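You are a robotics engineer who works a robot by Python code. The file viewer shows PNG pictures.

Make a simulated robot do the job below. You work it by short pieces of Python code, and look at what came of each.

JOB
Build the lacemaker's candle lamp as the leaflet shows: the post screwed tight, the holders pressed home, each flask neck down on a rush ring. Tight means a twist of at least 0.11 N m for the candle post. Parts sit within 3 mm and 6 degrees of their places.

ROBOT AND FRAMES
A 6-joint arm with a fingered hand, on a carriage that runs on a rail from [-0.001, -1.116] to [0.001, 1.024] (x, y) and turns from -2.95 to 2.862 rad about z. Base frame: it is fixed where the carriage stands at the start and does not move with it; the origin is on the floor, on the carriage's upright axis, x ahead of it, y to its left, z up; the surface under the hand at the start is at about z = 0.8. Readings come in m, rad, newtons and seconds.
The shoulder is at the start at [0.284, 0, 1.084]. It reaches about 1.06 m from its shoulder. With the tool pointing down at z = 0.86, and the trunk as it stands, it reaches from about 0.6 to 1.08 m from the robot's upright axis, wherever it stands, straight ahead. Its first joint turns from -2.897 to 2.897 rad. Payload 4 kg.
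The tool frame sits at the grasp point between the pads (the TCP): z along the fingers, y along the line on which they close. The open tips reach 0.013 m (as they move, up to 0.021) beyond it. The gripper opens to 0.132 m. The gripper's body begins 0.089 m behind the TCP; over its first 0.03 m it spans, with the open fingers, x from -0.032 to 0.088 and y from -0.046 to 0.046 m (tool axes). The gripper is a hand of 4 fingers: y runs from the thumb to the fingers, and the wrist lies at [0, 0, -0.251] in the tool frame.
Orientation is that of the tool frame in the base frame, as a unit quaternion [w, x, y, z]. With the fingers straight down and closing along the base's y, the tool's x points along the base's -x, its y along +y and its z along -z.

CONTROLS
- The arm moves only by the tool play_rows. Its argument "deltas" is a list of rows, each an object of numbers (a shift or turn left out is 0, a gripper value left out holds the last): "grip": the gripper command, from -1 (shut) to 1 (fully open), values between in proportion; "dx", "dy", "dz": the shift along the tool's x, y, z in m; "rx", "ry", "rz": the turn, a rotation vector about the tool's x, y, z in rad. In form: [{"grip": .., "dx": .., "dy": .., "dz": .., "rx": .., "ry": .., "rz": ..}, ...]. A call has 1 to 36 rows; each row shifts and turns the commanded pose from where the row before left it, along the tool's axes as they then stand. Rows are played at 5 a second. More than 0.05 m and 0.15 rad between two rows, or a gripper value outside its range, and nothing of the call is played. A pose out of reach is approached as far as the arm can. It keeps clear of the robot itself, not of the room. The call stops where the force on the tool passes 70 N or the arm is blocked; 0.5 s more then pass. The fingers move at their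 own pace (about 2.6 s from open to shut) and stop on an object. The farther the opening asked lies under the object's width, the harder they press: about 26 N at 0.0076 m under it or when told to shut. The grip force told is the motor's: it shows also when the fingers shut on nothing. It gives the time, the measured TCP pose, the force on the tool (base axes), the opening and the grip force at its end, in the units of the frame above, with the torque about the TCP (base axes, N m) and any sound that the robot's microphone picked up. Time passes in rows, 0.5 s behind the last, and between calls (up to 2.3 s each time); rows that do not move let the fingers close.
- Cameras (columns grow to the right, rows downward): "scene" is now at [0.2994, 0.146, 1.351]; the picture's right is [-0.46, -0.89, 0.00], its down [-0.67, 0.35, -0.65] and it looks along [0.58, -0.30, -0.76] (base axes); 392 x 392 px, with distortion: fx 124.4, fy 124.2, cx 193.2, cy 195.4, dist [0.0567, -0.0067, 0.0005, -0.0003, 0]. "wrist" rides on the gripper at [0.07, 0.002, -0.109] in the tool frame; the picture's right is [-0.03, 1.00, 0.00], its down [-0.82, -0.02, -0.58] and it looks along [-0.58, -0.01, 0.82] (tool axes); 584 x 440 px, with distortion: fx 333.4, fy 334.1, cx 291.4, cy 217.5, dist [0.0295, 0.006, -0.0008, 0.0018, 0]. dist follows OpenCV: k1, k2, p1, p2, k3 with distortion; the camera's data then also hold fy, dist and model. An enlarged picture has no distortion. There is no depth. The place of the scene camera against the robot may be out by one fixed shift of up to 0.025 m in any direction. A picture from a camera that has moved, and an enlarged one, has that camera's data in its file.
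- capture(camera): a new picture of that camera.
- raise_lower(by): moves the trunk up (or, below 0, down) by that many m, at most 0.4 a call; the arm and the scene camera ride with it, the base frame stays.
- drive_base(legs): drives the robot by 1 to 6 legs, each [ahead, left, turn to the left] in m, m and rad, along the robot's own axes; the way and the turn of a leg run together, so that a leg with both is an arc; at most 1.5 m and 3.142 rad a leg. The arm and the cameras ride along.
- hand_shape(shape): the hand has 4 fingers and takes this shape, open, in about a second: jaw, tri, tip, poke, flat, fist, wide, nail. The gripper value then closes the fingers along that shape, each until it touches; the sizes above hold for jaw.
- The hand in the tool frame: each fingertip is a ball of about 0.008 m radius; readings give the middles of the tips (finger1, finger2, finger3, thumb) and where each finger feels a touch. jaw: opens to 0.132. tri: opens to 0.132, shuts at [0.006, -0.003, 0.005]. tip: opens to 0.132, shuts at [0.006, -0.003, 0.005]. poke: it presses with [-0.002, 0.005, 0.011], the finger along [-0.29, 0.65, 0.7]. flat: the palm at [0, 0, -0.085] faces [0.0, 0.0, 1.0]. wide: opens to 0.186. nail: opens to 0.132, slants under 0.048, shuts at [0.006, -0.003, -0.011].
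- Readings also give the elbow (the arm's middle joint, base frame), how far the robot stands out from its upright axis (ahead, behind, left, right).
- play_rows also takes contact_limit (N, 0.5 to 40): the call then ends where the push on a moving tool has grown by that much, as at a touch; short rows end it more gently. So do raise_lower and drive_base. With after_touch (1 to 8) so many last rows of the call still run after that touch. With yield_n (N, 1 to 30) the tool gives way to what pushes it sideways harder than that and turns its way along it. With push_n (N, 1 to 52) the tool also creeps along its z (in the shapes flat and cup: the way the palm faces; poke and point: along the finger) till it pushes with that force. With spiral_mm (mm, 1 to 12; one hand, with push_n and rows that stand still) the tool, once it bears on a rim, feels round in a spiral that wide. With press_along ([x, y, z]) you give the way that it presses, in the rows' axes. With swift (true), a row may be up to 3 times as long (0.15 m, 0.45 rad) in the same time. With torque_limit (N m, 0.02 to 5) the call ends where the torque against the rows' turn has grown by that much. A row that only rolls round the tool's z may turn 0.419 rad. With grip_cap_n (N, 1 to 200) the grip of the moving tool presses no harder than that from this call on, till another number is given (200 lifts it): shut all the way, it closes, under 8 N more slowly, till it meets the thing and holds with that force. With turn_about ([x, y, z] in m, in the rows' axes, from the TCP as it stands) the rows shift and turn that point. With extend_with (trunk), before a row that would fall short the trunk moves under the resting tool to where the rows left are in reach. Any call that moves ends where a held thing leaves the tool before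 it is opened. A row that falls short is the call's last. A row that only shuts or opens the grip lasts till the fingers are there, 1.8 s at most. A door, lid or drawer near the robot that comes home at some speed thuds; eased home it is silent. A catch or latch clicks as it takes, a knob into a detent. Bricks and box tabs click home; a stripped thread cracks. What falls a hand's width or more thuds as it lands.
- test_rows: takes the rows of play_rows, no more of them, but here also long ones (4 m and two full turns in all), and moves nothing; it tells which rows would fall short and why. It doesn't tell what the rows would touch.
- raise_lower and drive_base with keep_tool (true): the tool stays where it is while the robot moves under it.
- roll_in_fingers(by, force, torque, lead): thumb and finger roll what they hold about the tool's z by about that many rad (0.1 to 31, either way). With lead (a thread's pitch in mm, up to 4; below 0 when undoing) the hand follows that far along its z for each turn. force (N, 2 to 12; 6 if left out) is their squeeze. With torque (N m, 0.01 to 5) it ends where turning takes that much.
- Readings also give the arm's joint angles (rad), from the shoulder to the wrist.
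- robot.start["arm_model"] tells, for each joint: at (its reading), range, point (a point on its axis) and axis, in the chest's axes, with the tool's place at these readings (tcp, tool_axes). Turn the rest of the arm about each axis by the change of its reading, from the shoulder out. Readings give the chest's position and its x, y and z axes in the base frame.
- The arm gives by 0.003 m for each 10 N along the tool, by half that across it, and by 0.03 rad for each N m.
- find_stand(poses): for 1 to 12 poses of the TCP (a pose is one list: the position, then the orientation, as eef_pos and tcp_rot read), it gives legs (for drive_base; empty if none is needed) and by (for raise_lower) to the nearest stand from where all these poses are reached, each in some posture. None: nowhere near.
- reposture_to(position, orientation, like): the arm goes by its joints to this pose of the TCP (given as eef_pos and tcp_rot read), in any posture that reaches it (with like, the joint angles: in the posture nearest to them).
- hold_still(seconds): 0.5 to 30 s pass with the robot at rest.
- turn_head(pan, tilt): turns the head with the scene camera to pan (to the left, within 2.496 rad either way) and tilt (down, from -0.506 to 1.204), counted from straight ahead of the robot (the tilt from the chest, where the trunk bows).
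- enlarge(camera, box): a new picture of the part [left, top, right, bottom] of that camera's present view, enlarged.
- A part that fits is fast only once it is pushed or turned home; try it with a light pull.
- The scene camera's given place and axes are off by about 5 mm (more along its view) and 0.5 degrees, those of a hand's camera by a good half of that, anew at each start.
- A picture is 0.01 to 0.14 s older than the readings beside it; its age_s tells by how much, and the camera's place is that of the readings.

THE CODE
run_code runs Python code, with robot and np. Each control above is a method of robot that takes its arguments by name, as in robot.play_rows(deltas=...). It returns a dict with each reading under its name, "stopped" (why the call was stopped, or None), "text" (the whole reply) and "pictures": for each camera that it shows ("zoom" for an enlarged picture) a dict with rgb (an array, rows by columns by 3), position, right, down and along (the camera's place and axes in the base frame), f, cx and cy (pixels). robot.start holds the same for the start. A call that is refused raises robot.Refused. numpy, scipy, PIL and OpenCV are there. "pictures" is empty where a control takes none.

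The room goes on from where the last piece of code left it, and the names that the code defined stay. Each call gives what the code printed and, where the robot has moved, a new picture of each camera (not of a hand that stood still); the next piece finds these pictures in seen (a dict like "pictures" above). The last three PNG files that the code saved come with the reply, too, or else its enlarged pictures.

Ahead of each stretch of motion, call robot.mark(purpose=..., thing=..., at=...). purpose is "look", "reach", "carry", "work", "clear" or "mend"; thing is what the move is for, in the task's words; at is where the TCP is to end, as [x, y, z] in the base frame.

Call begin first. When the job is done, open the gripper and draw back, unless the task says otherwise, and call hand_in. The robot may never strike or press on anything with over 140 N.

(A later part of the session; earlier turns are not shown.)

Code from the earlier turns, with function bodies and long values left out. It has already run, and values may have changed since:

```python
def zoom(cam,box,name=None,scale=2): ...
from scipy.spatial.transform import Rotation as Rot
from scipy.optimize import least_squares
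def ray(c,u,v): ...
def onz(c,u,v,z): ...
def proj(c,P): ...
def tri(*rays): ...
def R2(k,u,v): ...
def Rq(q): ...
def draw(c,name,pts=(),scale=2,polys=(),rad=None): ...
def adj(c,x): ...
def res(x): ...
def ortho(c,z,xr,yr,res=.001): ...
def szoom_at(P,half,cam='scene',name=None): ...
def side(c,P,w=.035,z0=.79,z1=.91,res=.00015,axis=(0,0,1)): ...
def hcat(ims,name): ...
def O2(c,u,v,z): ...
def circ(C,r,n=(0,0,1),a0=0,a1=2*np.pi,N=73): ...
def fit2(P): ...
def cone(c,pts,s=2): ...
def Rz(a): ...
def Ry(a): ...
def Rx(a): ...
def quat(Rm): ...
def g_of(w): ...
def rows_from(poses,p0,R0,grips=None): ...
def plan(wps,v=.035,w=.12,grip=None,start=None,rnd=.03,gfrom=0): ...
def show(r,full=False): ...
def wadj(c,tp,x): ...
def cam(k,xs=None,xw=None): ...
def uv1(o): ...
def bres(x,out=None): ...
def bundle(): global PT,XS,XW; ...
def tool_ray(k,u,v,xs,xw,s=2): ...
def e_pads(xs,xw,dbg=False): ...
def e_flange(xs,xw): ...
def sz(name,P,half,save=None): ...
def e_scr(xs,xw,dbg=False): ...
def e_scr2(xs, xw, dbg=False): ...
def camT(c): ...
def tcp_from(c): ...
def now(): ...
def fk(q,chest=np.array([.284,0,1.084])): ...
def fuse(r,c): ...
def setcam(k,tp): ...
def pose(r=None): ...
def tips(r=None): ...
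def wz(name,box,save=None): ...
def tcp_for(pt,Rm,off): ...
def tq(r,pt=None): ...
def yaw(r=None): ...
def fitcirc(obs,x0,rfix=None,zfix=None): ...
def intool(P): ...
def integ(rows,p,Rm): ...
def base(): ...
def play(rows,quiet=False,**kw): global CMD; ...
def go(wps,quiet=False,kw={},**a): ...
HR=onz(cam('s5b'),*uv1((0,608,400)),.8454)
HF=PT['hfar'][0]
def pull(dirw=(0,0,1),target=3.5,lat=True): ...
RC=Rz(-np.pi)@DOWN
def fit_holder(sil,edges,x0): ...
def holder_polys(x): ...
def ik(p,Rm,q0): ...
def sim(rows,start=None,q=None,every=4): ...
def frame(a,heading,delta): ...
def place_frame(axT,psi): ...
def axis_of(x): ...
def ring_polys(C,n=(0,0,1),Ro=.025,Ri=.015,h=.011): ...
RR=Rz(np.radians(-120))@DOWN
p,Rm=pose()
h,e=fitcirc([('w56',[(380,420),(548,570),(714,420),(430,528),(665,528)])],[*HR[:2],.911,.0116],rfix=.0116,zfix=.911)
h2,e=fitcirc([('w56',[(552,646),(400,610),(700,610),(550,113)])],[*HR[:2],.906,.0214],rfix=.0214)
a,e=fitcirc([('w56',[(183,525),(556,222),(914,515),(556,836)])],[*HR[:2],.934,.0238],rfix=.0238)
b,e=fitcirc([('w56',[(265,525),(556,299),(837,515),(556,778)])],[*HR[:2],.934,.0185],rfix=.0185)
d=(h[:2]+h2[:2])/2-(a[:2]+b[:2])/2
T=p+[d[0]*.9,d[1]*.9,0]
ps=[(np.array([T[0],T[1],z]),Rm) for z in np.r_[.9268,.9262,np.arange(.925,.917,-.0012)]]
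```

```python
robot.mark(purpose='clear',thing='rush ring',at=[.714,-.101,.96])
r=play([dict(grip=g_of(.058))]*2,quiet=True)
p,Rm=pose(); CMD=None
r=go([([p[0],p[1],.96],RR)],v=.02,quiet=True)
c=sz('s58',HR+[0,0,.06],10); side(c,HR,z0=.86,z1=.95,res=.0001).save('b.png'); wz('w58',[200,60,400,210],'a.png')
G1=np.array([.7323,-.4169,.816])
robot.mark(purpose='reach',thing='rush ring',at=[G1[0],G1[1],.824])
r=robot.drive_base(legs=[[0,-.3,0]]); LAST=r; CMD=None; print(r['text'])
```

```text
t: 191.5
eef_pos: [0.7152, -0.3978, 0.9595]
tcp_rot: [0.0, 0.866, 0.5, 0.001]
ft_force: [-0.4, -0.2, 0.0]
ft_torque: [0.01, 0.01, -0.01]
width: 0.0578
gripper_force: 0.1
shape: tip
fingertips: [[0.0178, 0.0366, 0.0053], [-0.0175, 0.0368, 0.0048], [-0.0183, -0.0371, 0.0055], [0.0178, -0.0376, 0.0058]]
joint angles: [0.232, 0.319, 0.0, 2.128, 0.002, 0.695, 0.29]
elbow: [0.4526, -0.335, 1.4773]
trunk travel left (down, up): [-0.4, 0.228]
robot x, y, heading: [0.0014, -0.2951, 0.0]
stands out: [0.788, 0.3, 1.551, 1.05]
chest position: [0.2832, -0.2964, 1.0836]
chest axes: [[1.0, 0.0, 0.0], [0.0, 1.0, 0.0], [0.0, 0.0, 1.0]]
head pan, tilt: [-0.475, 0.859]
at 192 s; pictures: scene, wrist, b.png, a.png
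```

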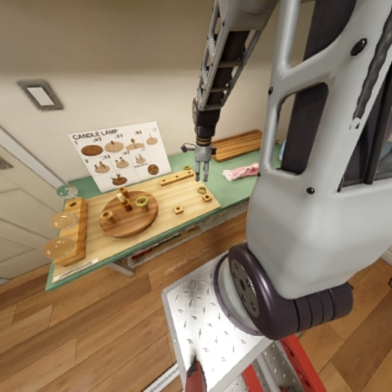

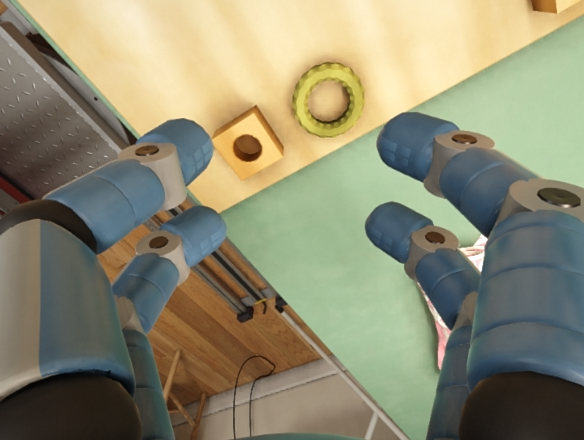

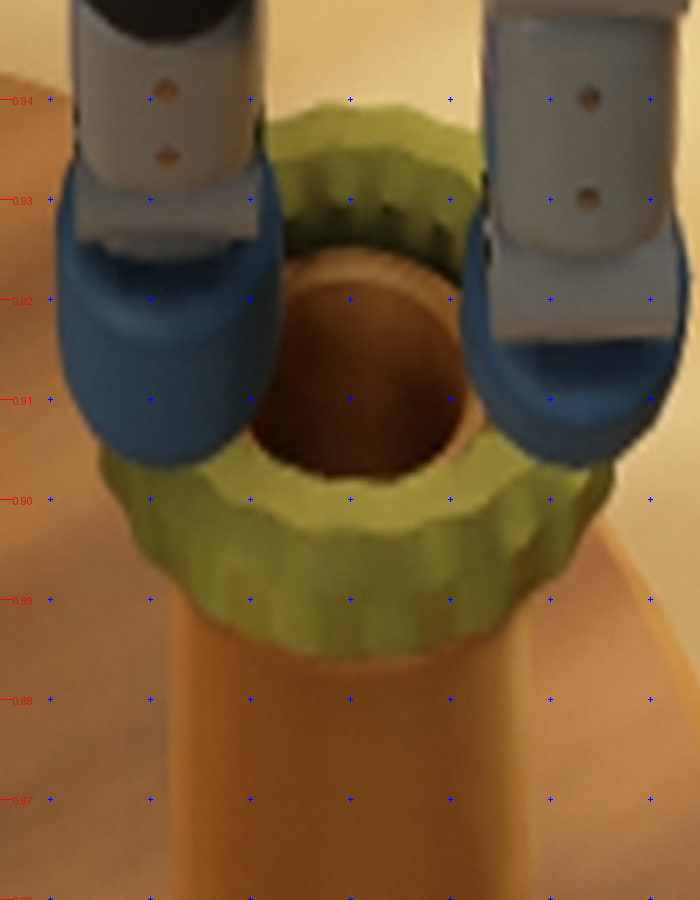

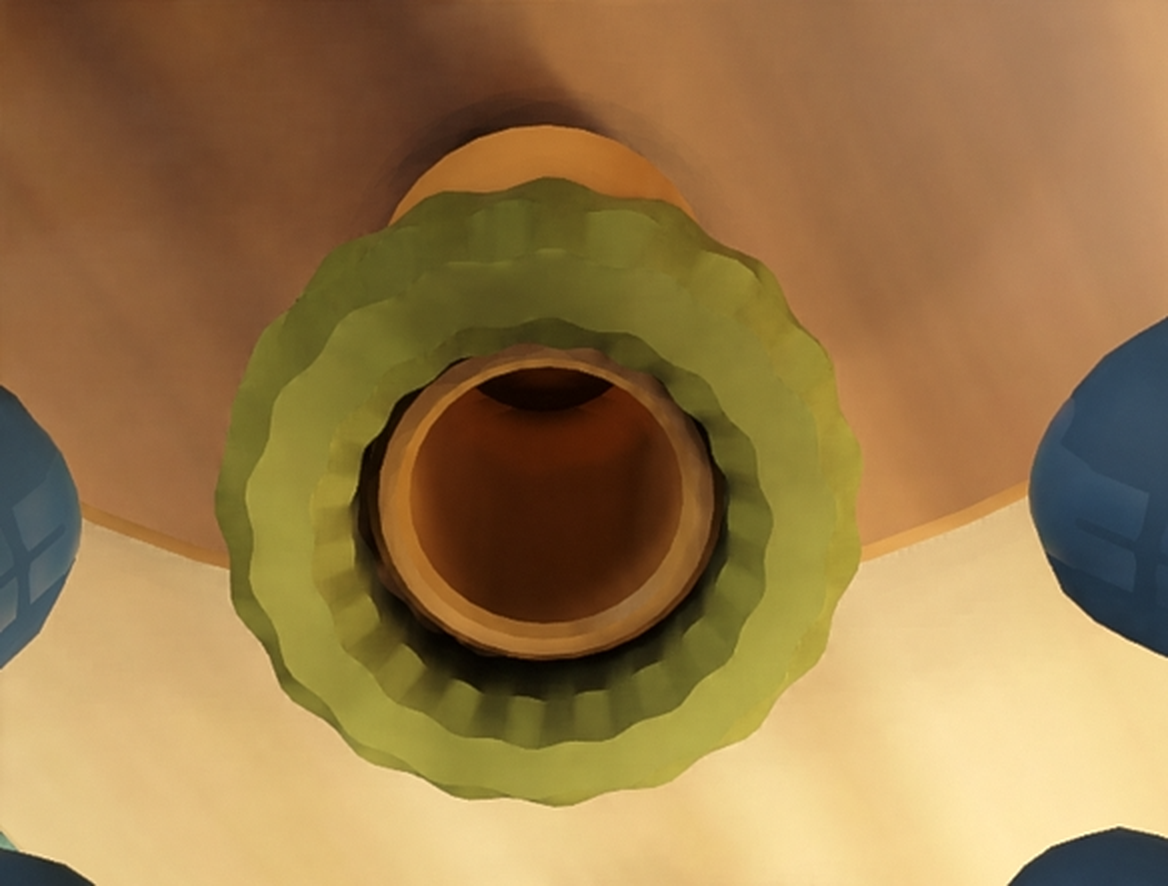

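```python
CH=np.array([.2838,-.2968,1.084])
_fk=fk
def fk(q,chest=None): return _fk(q,CH)
def fuse(r,c):
    a=(np.array(r['eef_pos'],float),Rq(r['tcp_rot'])); f=fk(r['joint angles']); b=tcp_from(c)
    return (a[0]+b[0]+2*f[0])/4, Rot.from_matrix(np.array([a[1],b[1],f[1],f[1]])).mean().as_matrix()
print(fk(LAST['joint angles'])[0],LAST['eef_pos'],now()[0])
c=wz('w59',[200,30,400,180],'a.png'); draw(c,'a.png',[PT['blk hole'][0]],polys=[circ([*G1[:2],.822],.0238),circ([*G1[:2],.822],.0185)])
c=sz('s59',[.968,-.433,.815],8,'b.png')
c=sz('s59b',HR+[0,0,.06],14); side(c,HR,z0=.83,z1=.95).save('c.png')
```

```text
[ 0.7144 -0.3982  0.9594] [0.7152, -0.3978, 0.9595] [ 0.7135 -0.3993  0.9591]
at 192 s; pictures: a.png, b.png, c.png
```

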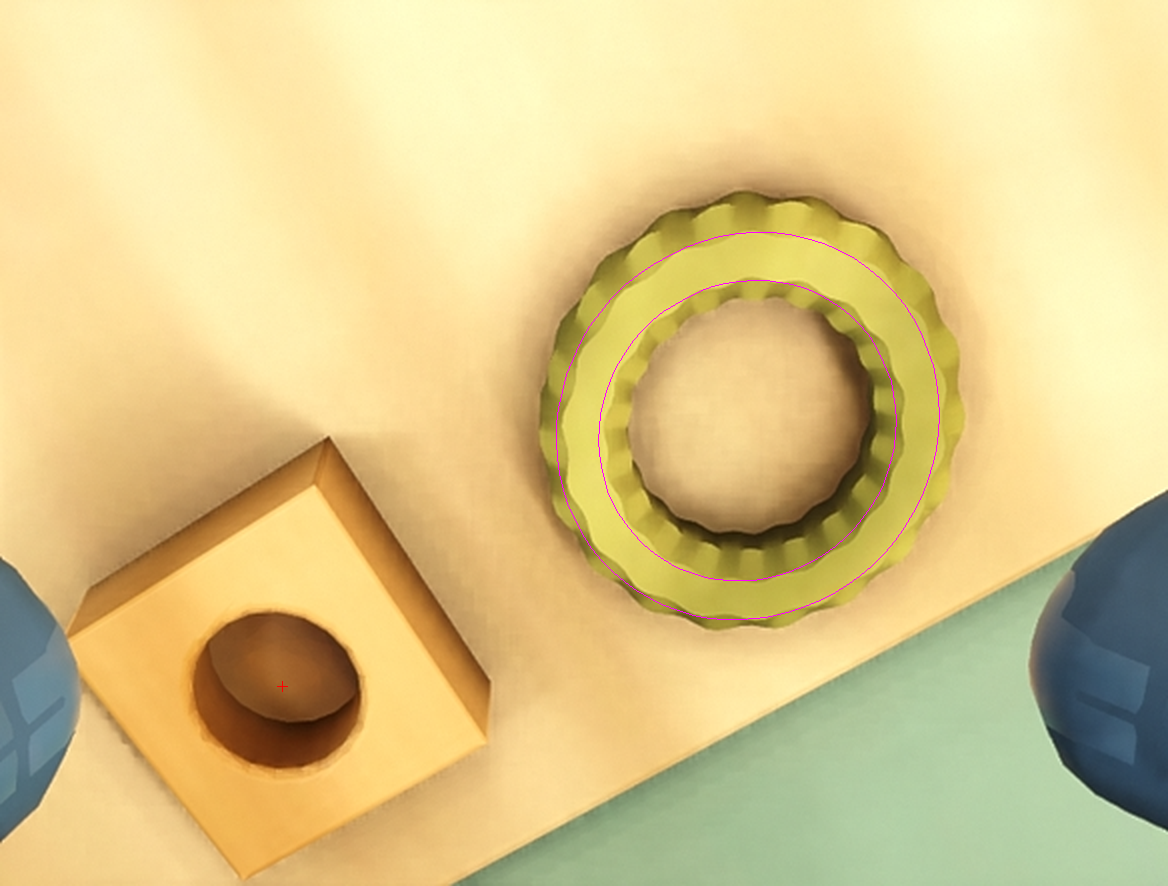

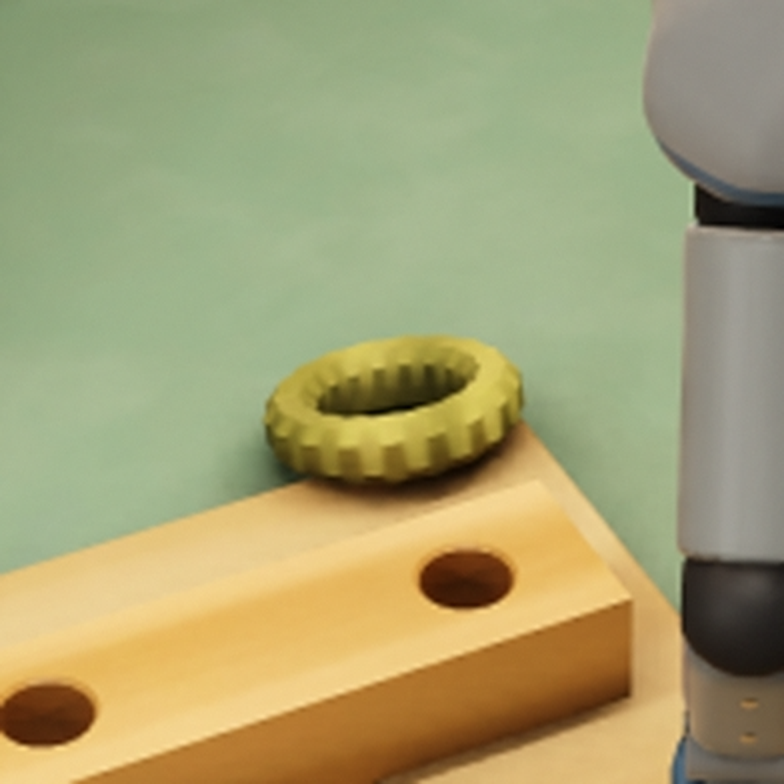

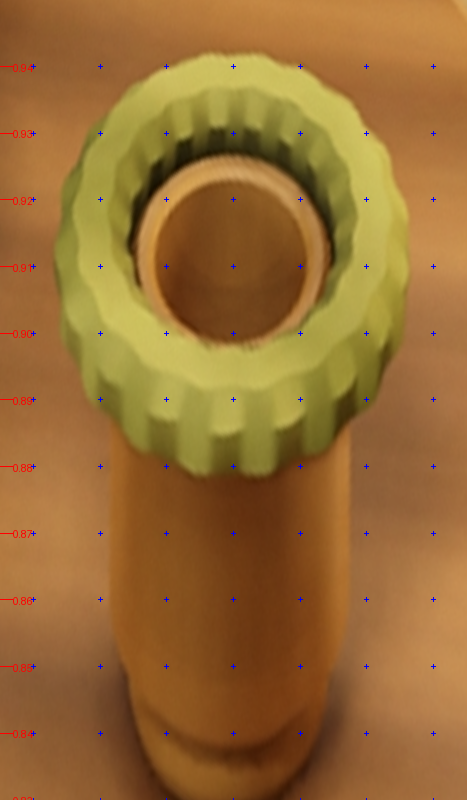

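```python
G1=np.array([.7329,-.4173,.8241])
r=go([([G1[0],G1[1],.865],RC),(G1+[0,0,.011],RC)],v=.025,w=.14,grip=g_of(.06),rnd=.012,quiet=True)
r=go([(G1,RC)],v=.005,kw=dict(contact_limit=3))
c=wz('w60',[200,100,400,250],'a.png')
```

```text
t 195.5 p [ 0.7336 -0.4166  0.8248] z-axis [-0.0006  0.0033 -1.    ] x-axis [ 1.      0.0045 -0.0006] F [0.6, 0.5, -0.4] T [0.0, 0.0, 0.01] w 0.059 gf 0.1 stop None
    fingertips: [[0.018, 0.0384, 0.0058], [-0.0175, 0.0368, 0.0048], [-0.0172, -0.0392, 0.0045], [0.0179, -0.0381, 0.0054]]
    joint angles: [0.262, 0.623, 0.0, 2.11, 0.009, 0.41, 1.295]
    joints allow a turn about the tool's z of: [1.571, -4.189]
err mm [0.7135 0.6527 0.6776]
at 195 s; pictures: scene, wrist, a.png
```

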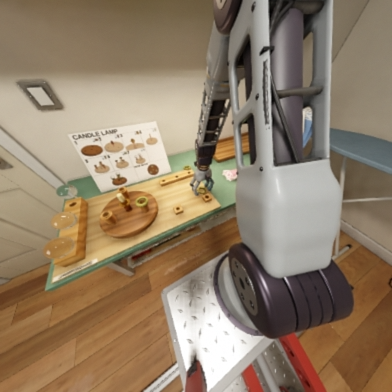

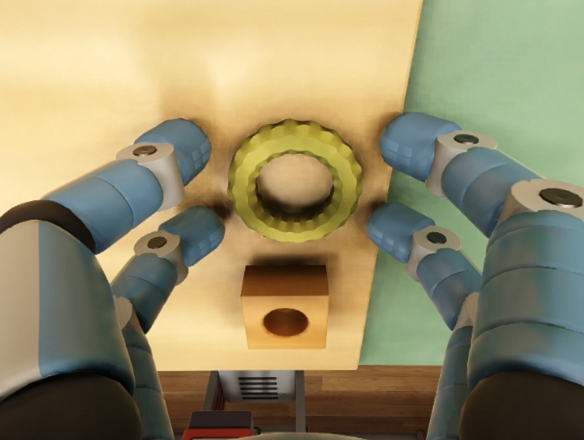

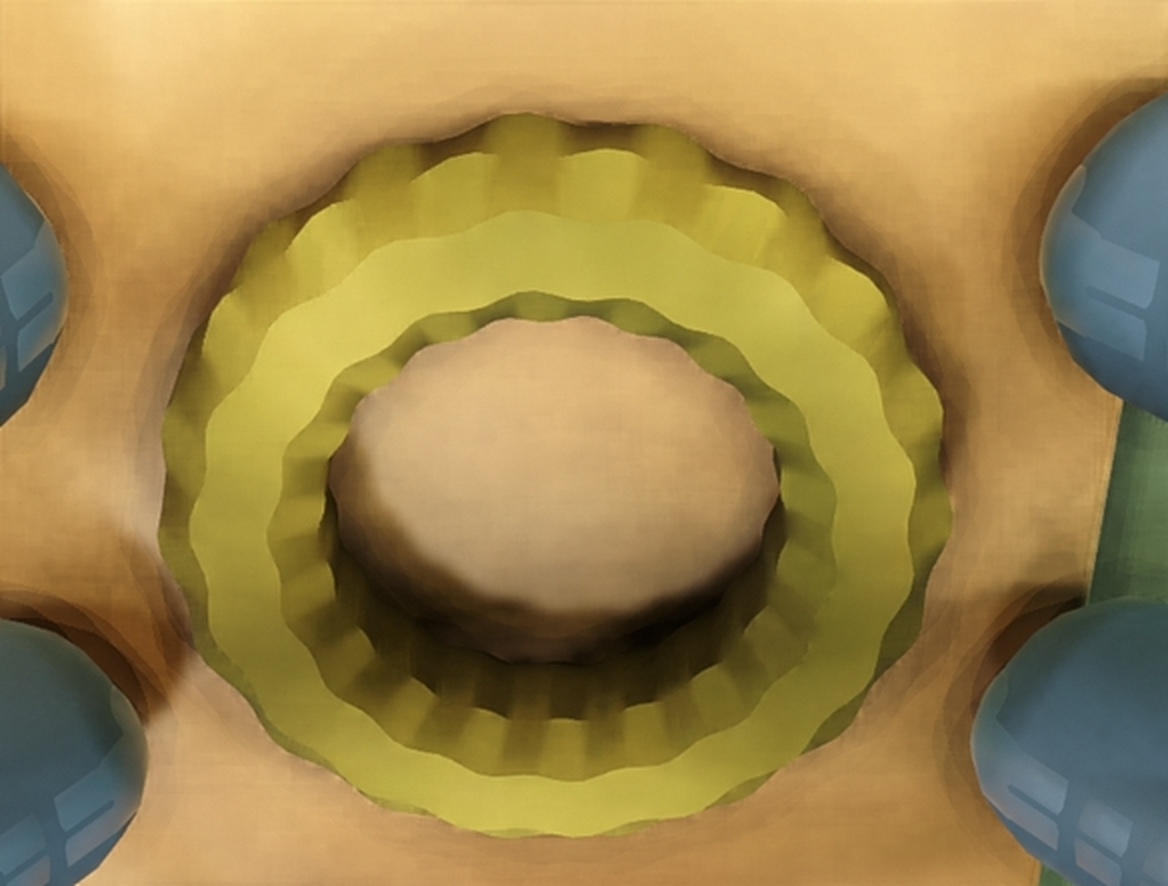

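```python
r=play([dict(grip=-1,dz=.0005)]+[dict(grip=-1)]*3,grip_cap_n=9)
assert len([t for t in LAST.get('touch',[]) if t is not None and not isinstance(t,str)])>=3, LAST.get('touch')
p,Rm=pose()
robot.mark(purpose='carry',thing='rush ring',at=[HF[0],HF[1],.921])
T=np.array([HF[0],HF[1]-.0005,.934])
r=go([(p+[0,0,.04],RC),([.835,-.2,.95],RC),([T[0],T[1]-.01,.955],RC),(T,RC)],v=.035,rnd=.02)
c=wz('w61',[200,100,400,250],'a.png'); c=sz('s61',HF+[0,0,.07],10,'b.png')
```

```text
t 197.4 p [ 0.7336 -0.4166  0.8249] z-axis [-0.0006  0.0033 -1.    ] x-axis [ 1.      0.0045 -0.0006] F [-0.8, -1.0, 0.3] T [0.04, -0.02, -0.03] w 0.033 gf 6.6 stop None
    mean force: [0.27, -0.37, 0.0]
    fingertips: [[0.0176, 0.0254, 0.005], [-0.0182, 0.0255, 0.0046], [-0.0172, -0.0255, 0.005], [0.0189, -0.0235, 0.0049]]
    touch: [[0.0162, 0.0195, 0.005], [-0.0158, 0.0209, 0.0043], [-0.0159, -0.0217, 0.005], [0.0158, -0.0191, 0.005]]
    joint angles: [0.262, 0.623, 0.0, 2.11, 0.009, 0.41, 1.295]
    joints allow a turn about the tool's z of: [1.571, -4.189]
t 201.1 p [ 0.8358 -0.0328  0.9322] z-axis [-0.0039 -0.0044 -1.    ] x-axis [ 1.     -0.0036 -0.0039] F [-0.2, 0.5, 0.8] T [0.03, 0.04, 0.03] w 0.033 gf 6.2 stop None
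    fingertips: [[0.0176, 0.0254, 0.005], [-0.0182, 0.0255, 0.0046], [-0.0172, -0.0255, 0.005], [0.0189, -0.0235, 0.0049]]
    touch: [[0.0159, 0.0195, 0.0042], [-0.0158, 0.0216, 0.0052], [-0.0165, -0.0214, 0.0054], [0.0168, -0.0194, 0.005]]
    joint angles: [-0.447, 0.675, 0.0, 1.578, -0.003, 0.894, 2.023]
    joints allow a turn about the tool's z of: [0.873, -4.887]
err mm [ 0.4929 -0.592  -1.7908]
at 201 s; pictures: scene, wrist, a.png, b.png
```

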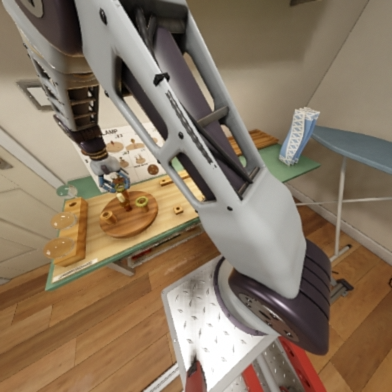

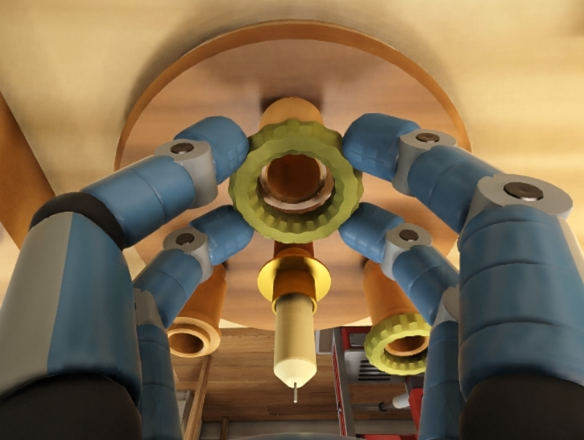

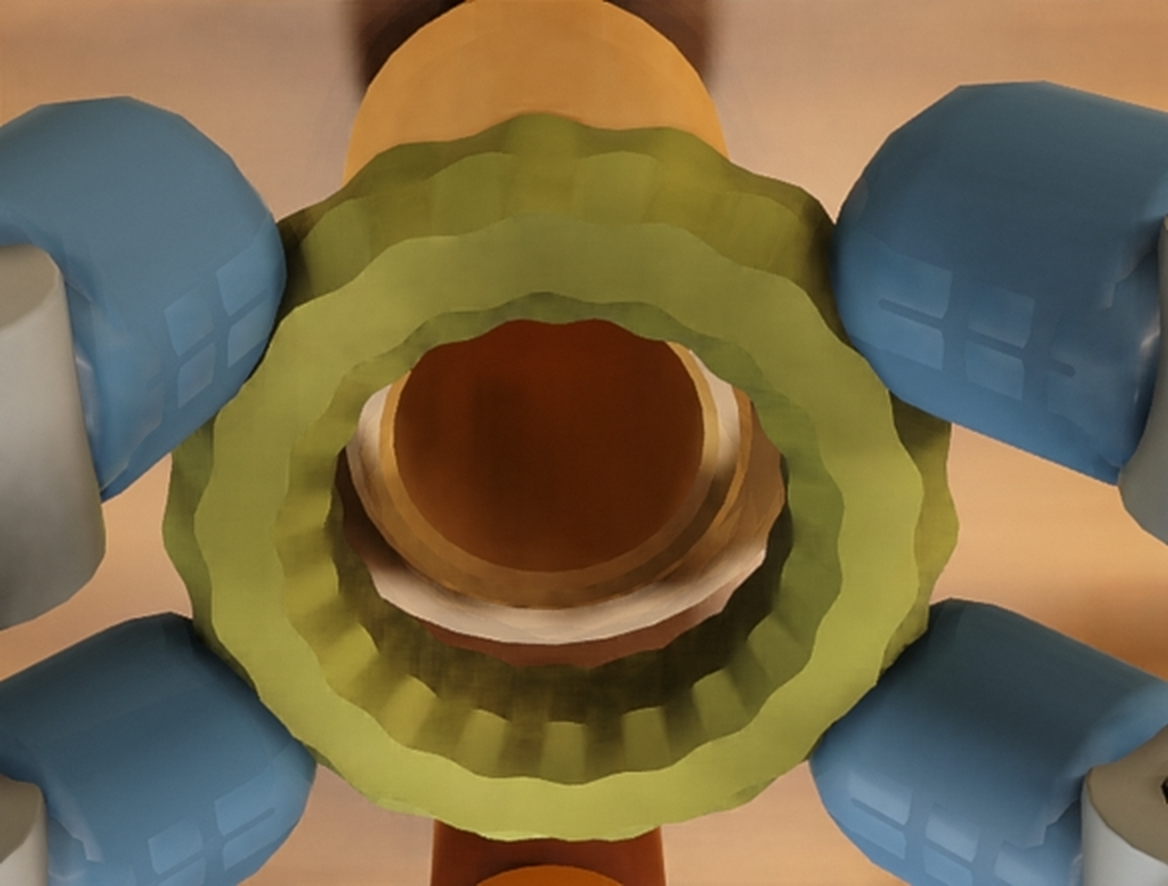

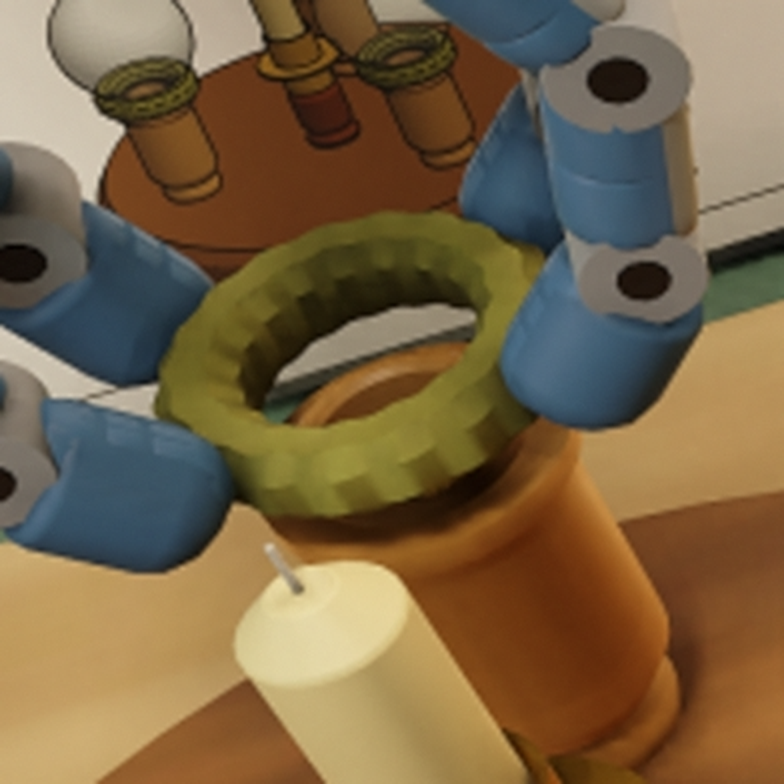

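```python
p,Rm=pose()
h,e=fitcirc([('w61',[(393,432),(548,571),(704,425),(440,533),(655,533)])],[*HF[:2],.911,.0116],rfix=.0116,zfix=.911); print('bore',h,e)
h3,e=fitcirc([('w61',[(393,432),(548,571),(704,425),(440,533),(655,533)])],[*HF[:2],.911,.0116],rfix=.0116); print('bore free z',h3,e)
a,e=fitcirc([('w61',[(197,520),(558,214),(920,510),(558,838)])],[*HF[:2],.931,.0238],rfix=.0238); print('ring top',a,e,intool(a))
b,e=fitcirc([('w61',[(277,520),(558,295),(842,510),(558,781)])],[*HF[:2],.931,.0185],rfix=.0185); print('ring top in',b,e,intool(b))
d=h[:2]-(a[:2]+b[:2])/2; print(d)
assert np.linalg.norm(d)<.004
T=p+[d[0]*.85,d[1]*.85,0]
ps=[(np.array([T[0],T[1],z]),Rm) for z in np.r_[.930,.9285]]
r=play(rows_from(ps,p,Rm),contact_limit=2.5); print(pose()[0]-T)
c=wz('w62',[200,100,400,250],'a.png')
```

```text
bore [ 0.8336 -0.0324  0.911   0.0116] 4.832927477505661e-05
bore free z [ 0.8338 -0.0324  0.9114  0.0116] 2.7415714037014663e-05
ring top [ 0.8353 -0.0329  0.9309  0.0238] 5.159404542539117e-05 [-0.0005  0.0002  0.0013]
ring top in [ 0.8359 -0.033   0.9318  0.0185] 1.5071284404349211e-05 [0.0001 0.0002 0.0004]
[-0.002   0.0006]
t 202.0 p [ 0.8338 -0.0323  0.9279] z-axis [-0.0044 -0.0039 -1.    ] x-axis [ 1.     -0.0036 -0.0044] F [0.1, -0.7, -0.2] T [0.0, -0.02, 0.0] w 0.0344 gf 6.3 stop None
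    fingertips: [[0.0176, 0.0254, 0.005], [-0.0182, 0.0255, 0.0046], [-0.0172, -0.0255, 0.005], [0.0181, -0.0243, 0.0046]]
    touch: [[0.0161, 0.0204, 0.0046], [-0.0157, 0.0212, 0.0048], [-0.0156, -0.0209, 0.0053], [0.0167, -0.0204, 0.0048]]
    joint angles: [-0.449, 0.679, 0.0, 1.587, -0.002, 0.883, 2.025]
    joints allow a turn about the tool's z of: [0.873, -4.887]
[-0.0003  0.     -0.0044]
at 202 s; pictures: scene, wrist, a.png
```

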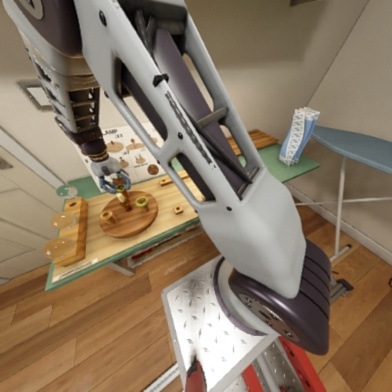

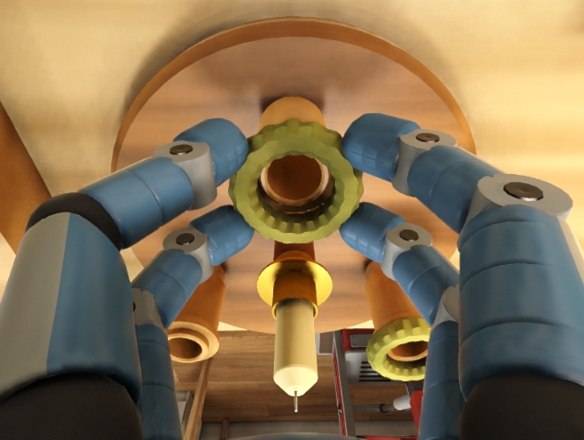

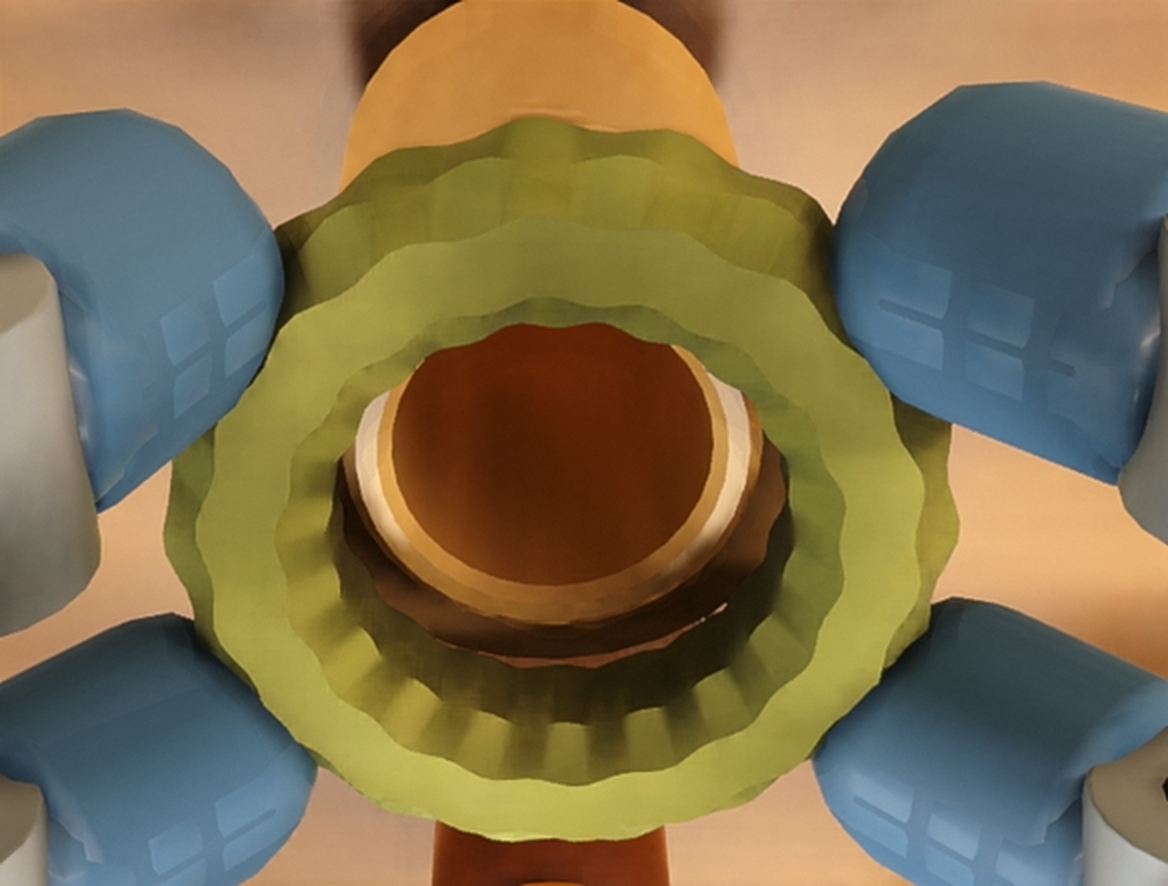

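```python
p,Rm=pose()
h,e=fitcirc([('w62',[(392,445),(552,586),(713,438),(440,545),(663,545)])],[*HF[:2],.911,.0116],rfix=.0116,zfix=.9113); print('bore',h,e)
a,e=fitcirc([('w62',[(199,524),(560,218),(921,512),(560,839)])],[*HF[:2],.931,.0238],rfix=.0238)
b,e=fitcirc([('w62',[(279,524),(560,300),(843,512),(560,782)])],[*HF[:2],.931,.0185],rfix=.0185)
d=h[:2]-(a[:2]+b[:2])/2; print(d)
T=p+[d[0]*.6,d[1]*.6,0]
ps=[(np.array([T[0],T[1],z]),Rm) for z in np.arange(.927,.917,-.0012)]
r=play(rows_from(ps,p,Rm),contact_limit=2.5); print(pose()[0])
c=wz('w63',[200,100,400,250],'a.png')
```

```text
bore [ 0.8332 -0.0322  0.9113  0.0116] 4.326392102091403e-05
[-0.      0.0004]
t 204.2 p [ 0.8345 -0.0319  0.9219] z-axis [-0.0043 -0.0031 -1.    ] x-axis [ 1.     -0.0038 -0.0043] F [1.5, 0.6, 1.1] T [0.04, -0.01, -0.03] w 0.0333 gf 8.4 stop stopped in row 9: the force on the tool changed by as much as was asked; the commanded pose now lies on the row's line, as far along as the tool got
    fingertips: [[0.0176, 0.0254, 0.005], [-0.0182, 0.0255, 0.0046], [-0.018, -0.0244, 0.005], [0.0181, -0.0243, 0.0046]]
    touch: [[0.0157, 0.0203, 0.0046], [-0.0156, 0.0212, 0.0052], [-0.0157, -0.0214, 0.0052], [0.0156, -0.0189, 0.0044]]
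    joint angles: [-0.449, 0.688, 0.0, 1.588, -0.002, 0.871, 2.025]
    joints allow a turn about the tool's z of: [0.873, -4.887]
    stopped in row 9: the force on the tool changed by as much as was asked; the commanded pose now lies on the row's line, as far along as the tool got
[ 0.8345 -0.0319  0.9219]
at 204 s; pictures: scene, wrist, a.png
```

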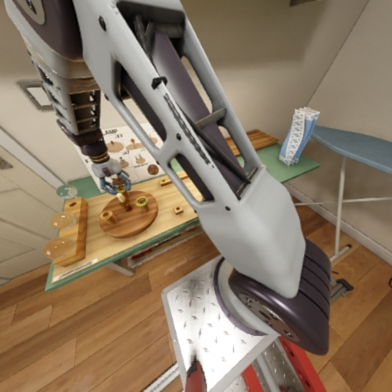

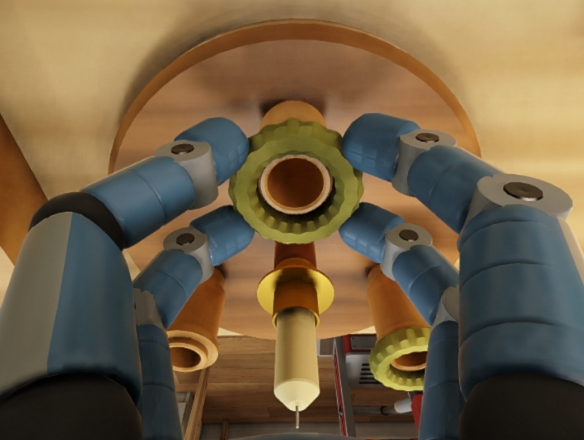

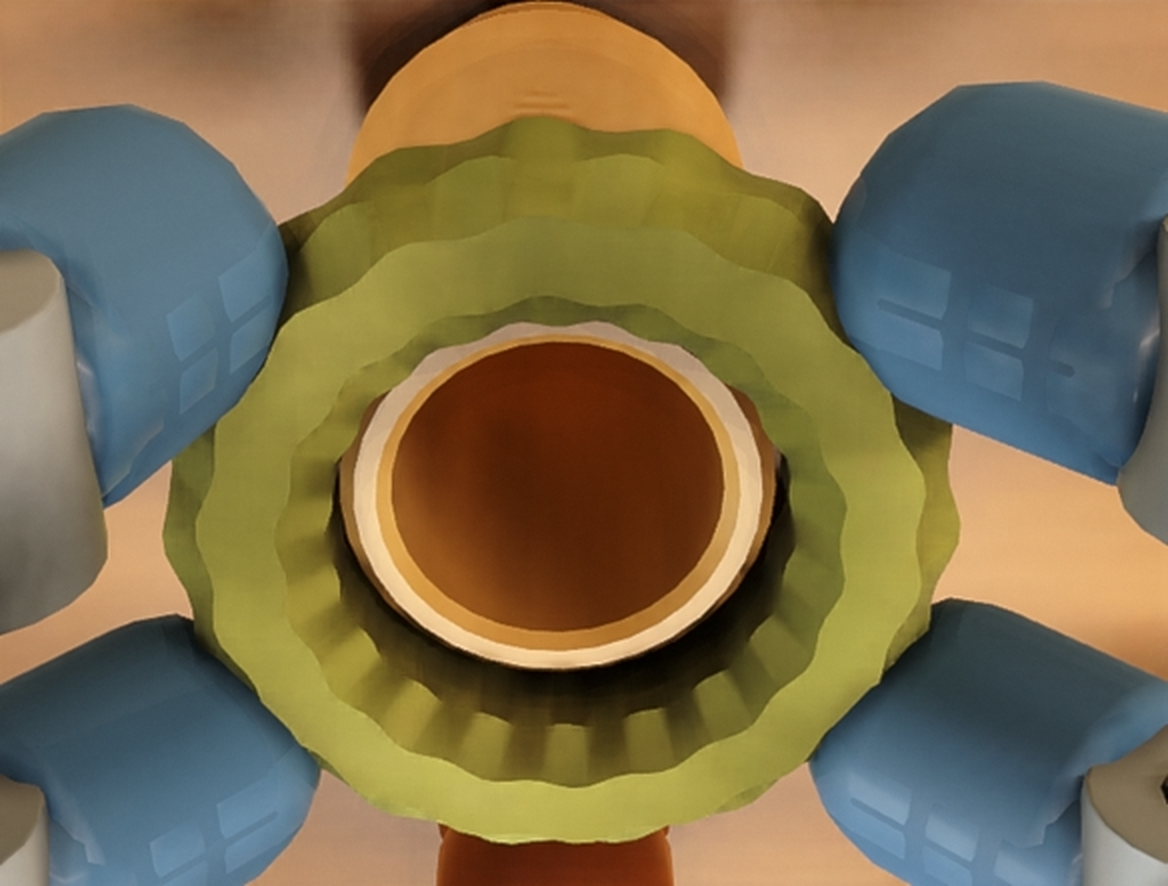

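```python
def fit_ring(obs,x0,Rm_=.0212,r_=.006):
    rs=[ray(cam(k),*uv1((0,u,v))) for k,pts in obs for u,v in pts]
    def f(x):
        n=np.array([x[3],x[4],1.]); C=circ(x[:3],Rm_,n,N=721)
        return [np.linalg.norm(np.cross(C-o,d),axis=1).min()-r_ for o,d in rs]
    s=least_squares(f,x0,x_scale=[.001]*3+[.03]*2,diff_step=1e-4); return s.x,s.fun
obs3=[('s51',[(280,412),(527,392),(420,346),(390,470)]),('s59',[(265,425),(523,390),(420,336),(370,484)]),('w_b',[(130,505),(346,497),(238,437),(238,567)]),('w1_b',[(141,822),(329,820),(235,861)])]
x3,e=fit_ring(obs3,[.966,-.433,.8145,.25,.001]); print(x3,np.degrees(np.arctan(x3[3:])),np.round(e*1e3,1))
n3=np.array([x3[3],x3[4],1]); n3/=np.linalg.norm(n3)
xx=np.array([1.,0,0]); xx-=(xx@n3)*n3; xx/=np.linalg.norm(xx); R3=np.c_[xx,np.cross(-n3,xx),-n3]
T3=x3[:3]+n3*.0075
print(T3,ik(T3,R3,LAST['joint angles']))
print('tip bottoms',[(T3+R3@np.array([a,b,.005]))-[0,0,.008] for a in(.018,-.018) for b in(.03,-.03)])
```

```text
[ 0.9683 -0.4328  0.8131  0.2956  0.0495] [16.4695  2.8323] [-0.3  0.3  0.1 -0.6  0.1 -1.  -0.5  0.2 -0.4 -0.4  0.5  0.3 -0.2 -0.7 -0. ]
[ 0.9704 -0.4324  0.8203] (array([ 0.1618,  1.2243,  0.    ,  0.8013, -0.0941,  1.3933,  1.4457]), np.float64(1.27675647831893e-14))
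tip bottoms [array([ 0.9862, -0.4629,  0.8039]), array([ 0.9862, -0.4029,  0.801 ]), array([ 0.9517, -0.4624,  0.8141]), array([ 0.9517, -0.4024,  0.8111])]
at 204 s; pictures: none, as the robot has not moved
```

```python
def ringframe(x):
    n=np.array([x[3],x[4],1]); n/=np.linalg.norm(n); xx=np.array([1.,0,0]); xx-=(xx@n)*n; xx/=np.linalg.norm(xx); return n,np.c_[xx,np.cross(-n,xx),-n]
n3,R3=ringframe([0,0,0,.29,.015])
robot.mark(purpose='clear',thing='rush ring',at=[.834,-.032,.96])
r=play([dict(grip=g_of(.058))]*2,quiet=True)
p,Rm=pose(); CMD=None
robot.mark(purpose='reach',thing='rush ring',at=(x3[:3]+n3*.008).tolist())
T=x3[:3]+n3*.05
wps=[([p[0],p[1],.955],RC),([p[0]+.02,p[1]-.04,.965],RC),([.955,-.40,.92],Rot.from_matrix(np.array([RC,R3,R3])).mean().as_matrix()),(x3[:3]+n3*.08,R3),(T,R3)]
rows=plan(wps,v=.035,rnd=.02); sim(rows); print(robot.test_rows(deltas=rows)['text'])
r=go(wps,v=.035,rnd=.02,grip=g_of(.064),gfrom=4)
c=wz('w64',[170,50,420,238],'a.png'); c=sz('s64',HF+[0,0,.06],14); side(c,HF,z0=.83,z1=.95).save('c.png')
```

```text
0 [ 0.835 -0.031  0.932] [-0.45  0.67  1.58 -0.    0.89  2.02] dq 0.02 wrist [ 0.836 -0.03   1.183] 
4 [ 0.872 -0.127  0.957] [-0.28  0.66  1.53  0.01  0.98  1.84] dq 0.06 wrist [ 0.88  -0.126  1.208] 
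8 [ 0.911 -0.255  0.94 ] [-0.07  0.76  1.4   0.    1.09  1.64] dq 0.05 wrist [ 0.937 -0.253  1.189] 
12 [ 0.95  -0.383  0.922] [ 0.12  0.93  1.12 -0.03  1.27  1.47] dq 0.09 wrist [ 0.994 -0.38   1.169] 
16 [ 0.982 -0.432  0.861] [ 0.17  1.22  0.69 -0.06  1.5   1.42] dq 0.03 wrist [ 1.052 -0.428  1.102] 
every row is in reach
fingertips at the last pose, as now bent (base frame): [[0.998, -0.47, 0.852], [0.964, -0.47, 0.862], [0.964, -0.396, 0.861], [0.999, -0.396, 0.851]]
t 209.7 p [ 0.9831 -0.4336  0.8603] z-axis [-0.2761 -0.0174 -0.961 ] x-axis [ 0.9611 -0.0098 -0.2759] F [0.6, 0.0, -0.8] T [0.0, 0.0, -0.01] w 0.063 gf 0.1 stop None
    fingertips: [[0.0181, 0.0398, 0.0051], [-0.0171, 0.0406, 0.0051], [-0.018, -0.0382, 0.005], [0.0179, -0.0403, 0.0056]]
    joint angles: [0.171, 1.225, 0.0, 0.688, -0.065, 1.501, 1.421]
    joints allow a turn about the tool's z of: [1.571, -4.363]
err mm [ 0.9286 -1.5086 -0.8479]
at 210 s; pictures: scene, wrist, a.png, c.png
```

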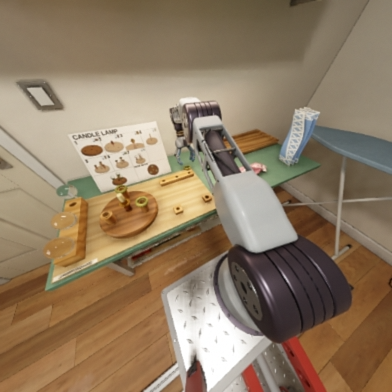

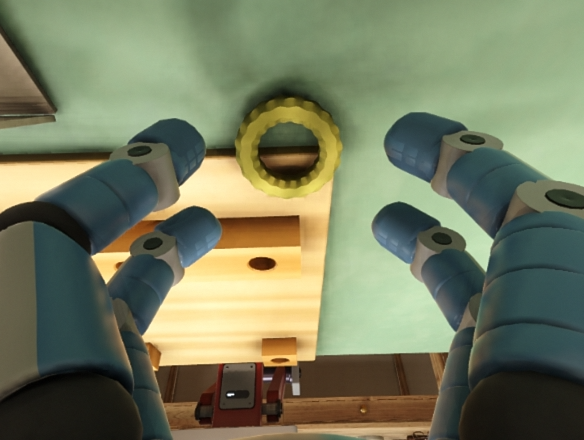

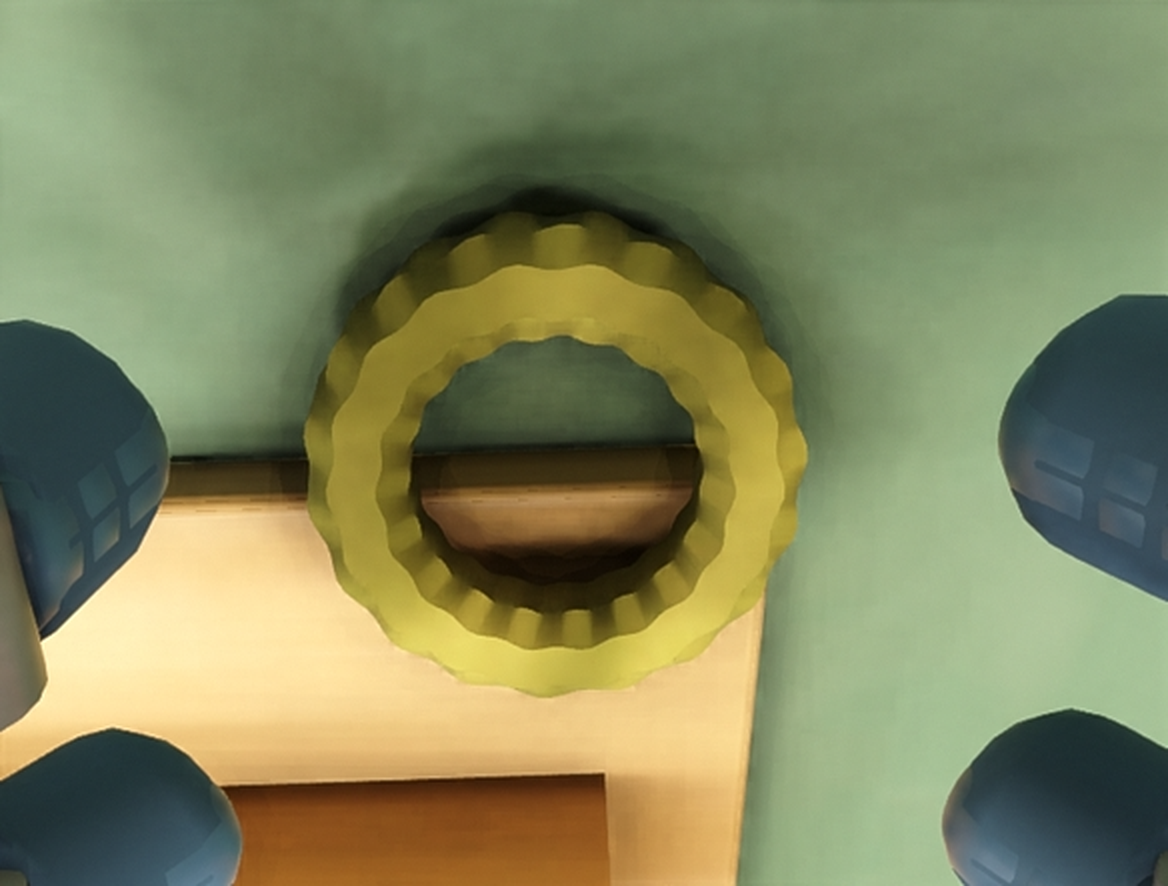

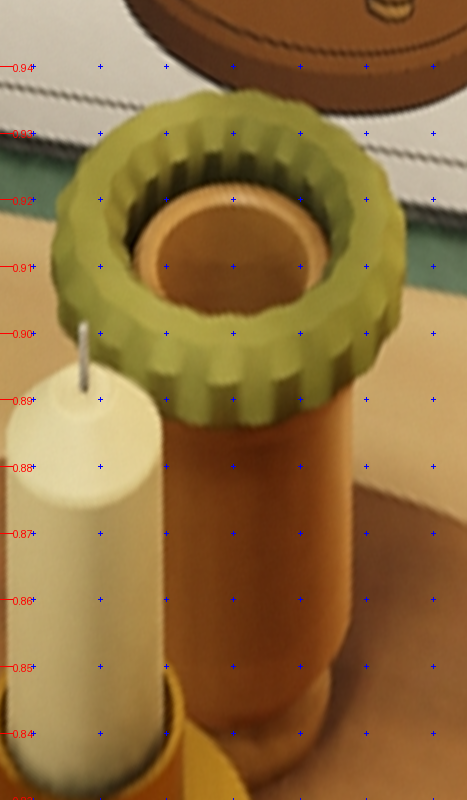

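```python
def fit_tilt(key,pts,R,n,x0):
    rs=[ray(cam(key),*uv1((0,u,v))) for u,v in pts]
    s=least_squares(lambda x:[np.linalg.norm(o+d*((x-o)@n)/(d@n)-x)-R for o,d in rs],x0,x_scale=.001); return s.x,np.abs(s.fun).max()
a,e=fit_tilt('w64',[(330,468),(556,266),(783,465),(553,692)],.0238,n3,x3[:3]+n3*.006); print(a-n3*.006,e,intool(a))
b,e=fit_tilt('w64',[(378,470),(556,320),(733,465),(556,648)],.0185,n3,x3[:3]+n3*.006); print(b-n3*.006,e,intool(b))
top=(a+b)/2; T3=top+n3*.0018; print(T3)
print('tip bottoms',[((T3+R3@np.array([a_,b_,.005]))-[0,0,.008]).round(4) for a_ in(.018,-.018) for b_ in(.03,-.03)])
```

```text
[ 0.967  -0.4316  0.815 ] 0.0001580923121710133 [-0.003  -0.0027  0.042 ]
[ 0.9674 -0.4315  0.8151] 8.966540797863617e-05 [-0.0026 -0.0028  0.0418]
[ 0.9694 -0.4315  0.8225]
tip bottoms [array([ 0.9853, -0.4616,  0.8051]), array([ 0.9853, -0.4016,  0.8042]), array([ 0.9507, -0.4615,  0.8152]), array([ 0.9507, -0.4015,  0.8143])]
at 210 s; pictures: none, as the robot has not moved
```

```python
T3=top+n3*.001
r=go([(T3+n3*.011,R3)],v=.016,grip=g_of(.06),quiet=True)
r=go([(T3,R3)],v=.005,kw=dict(contact_limit=3))
c=wz('w65',[200,100,400,250],'a.png')
```

```text
t 212.2 p [ 0.9695 -0.4319  0.8233] z-axis [-0.2735 -0.0151 -0.9618] x-axis [ 0.9619 -0.0041 -0.2734] F [0.2, 0.6, 0.2] T [-0.02, 0.03, 0.0] w 0.0598 gf 0.0 stop None
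    fingertips: [[0.0171, 0.0379, 0.0046], [-0.018, 0.0381, 0.0058], [-0.0176, -0.0381, 0.0047], [0.0177, -0.0383, 0.005]]
    joint angles: [0.173, 1.211, 0.0, 0.819, -0.063, 1.382, 1.421]
    joints allow a turn about the tool's z of: [1.571, -4.363]
err mm [ 0.3292 -0.4654  1.5435]
at 212 s; pictures: scene, wrist, a.png
```

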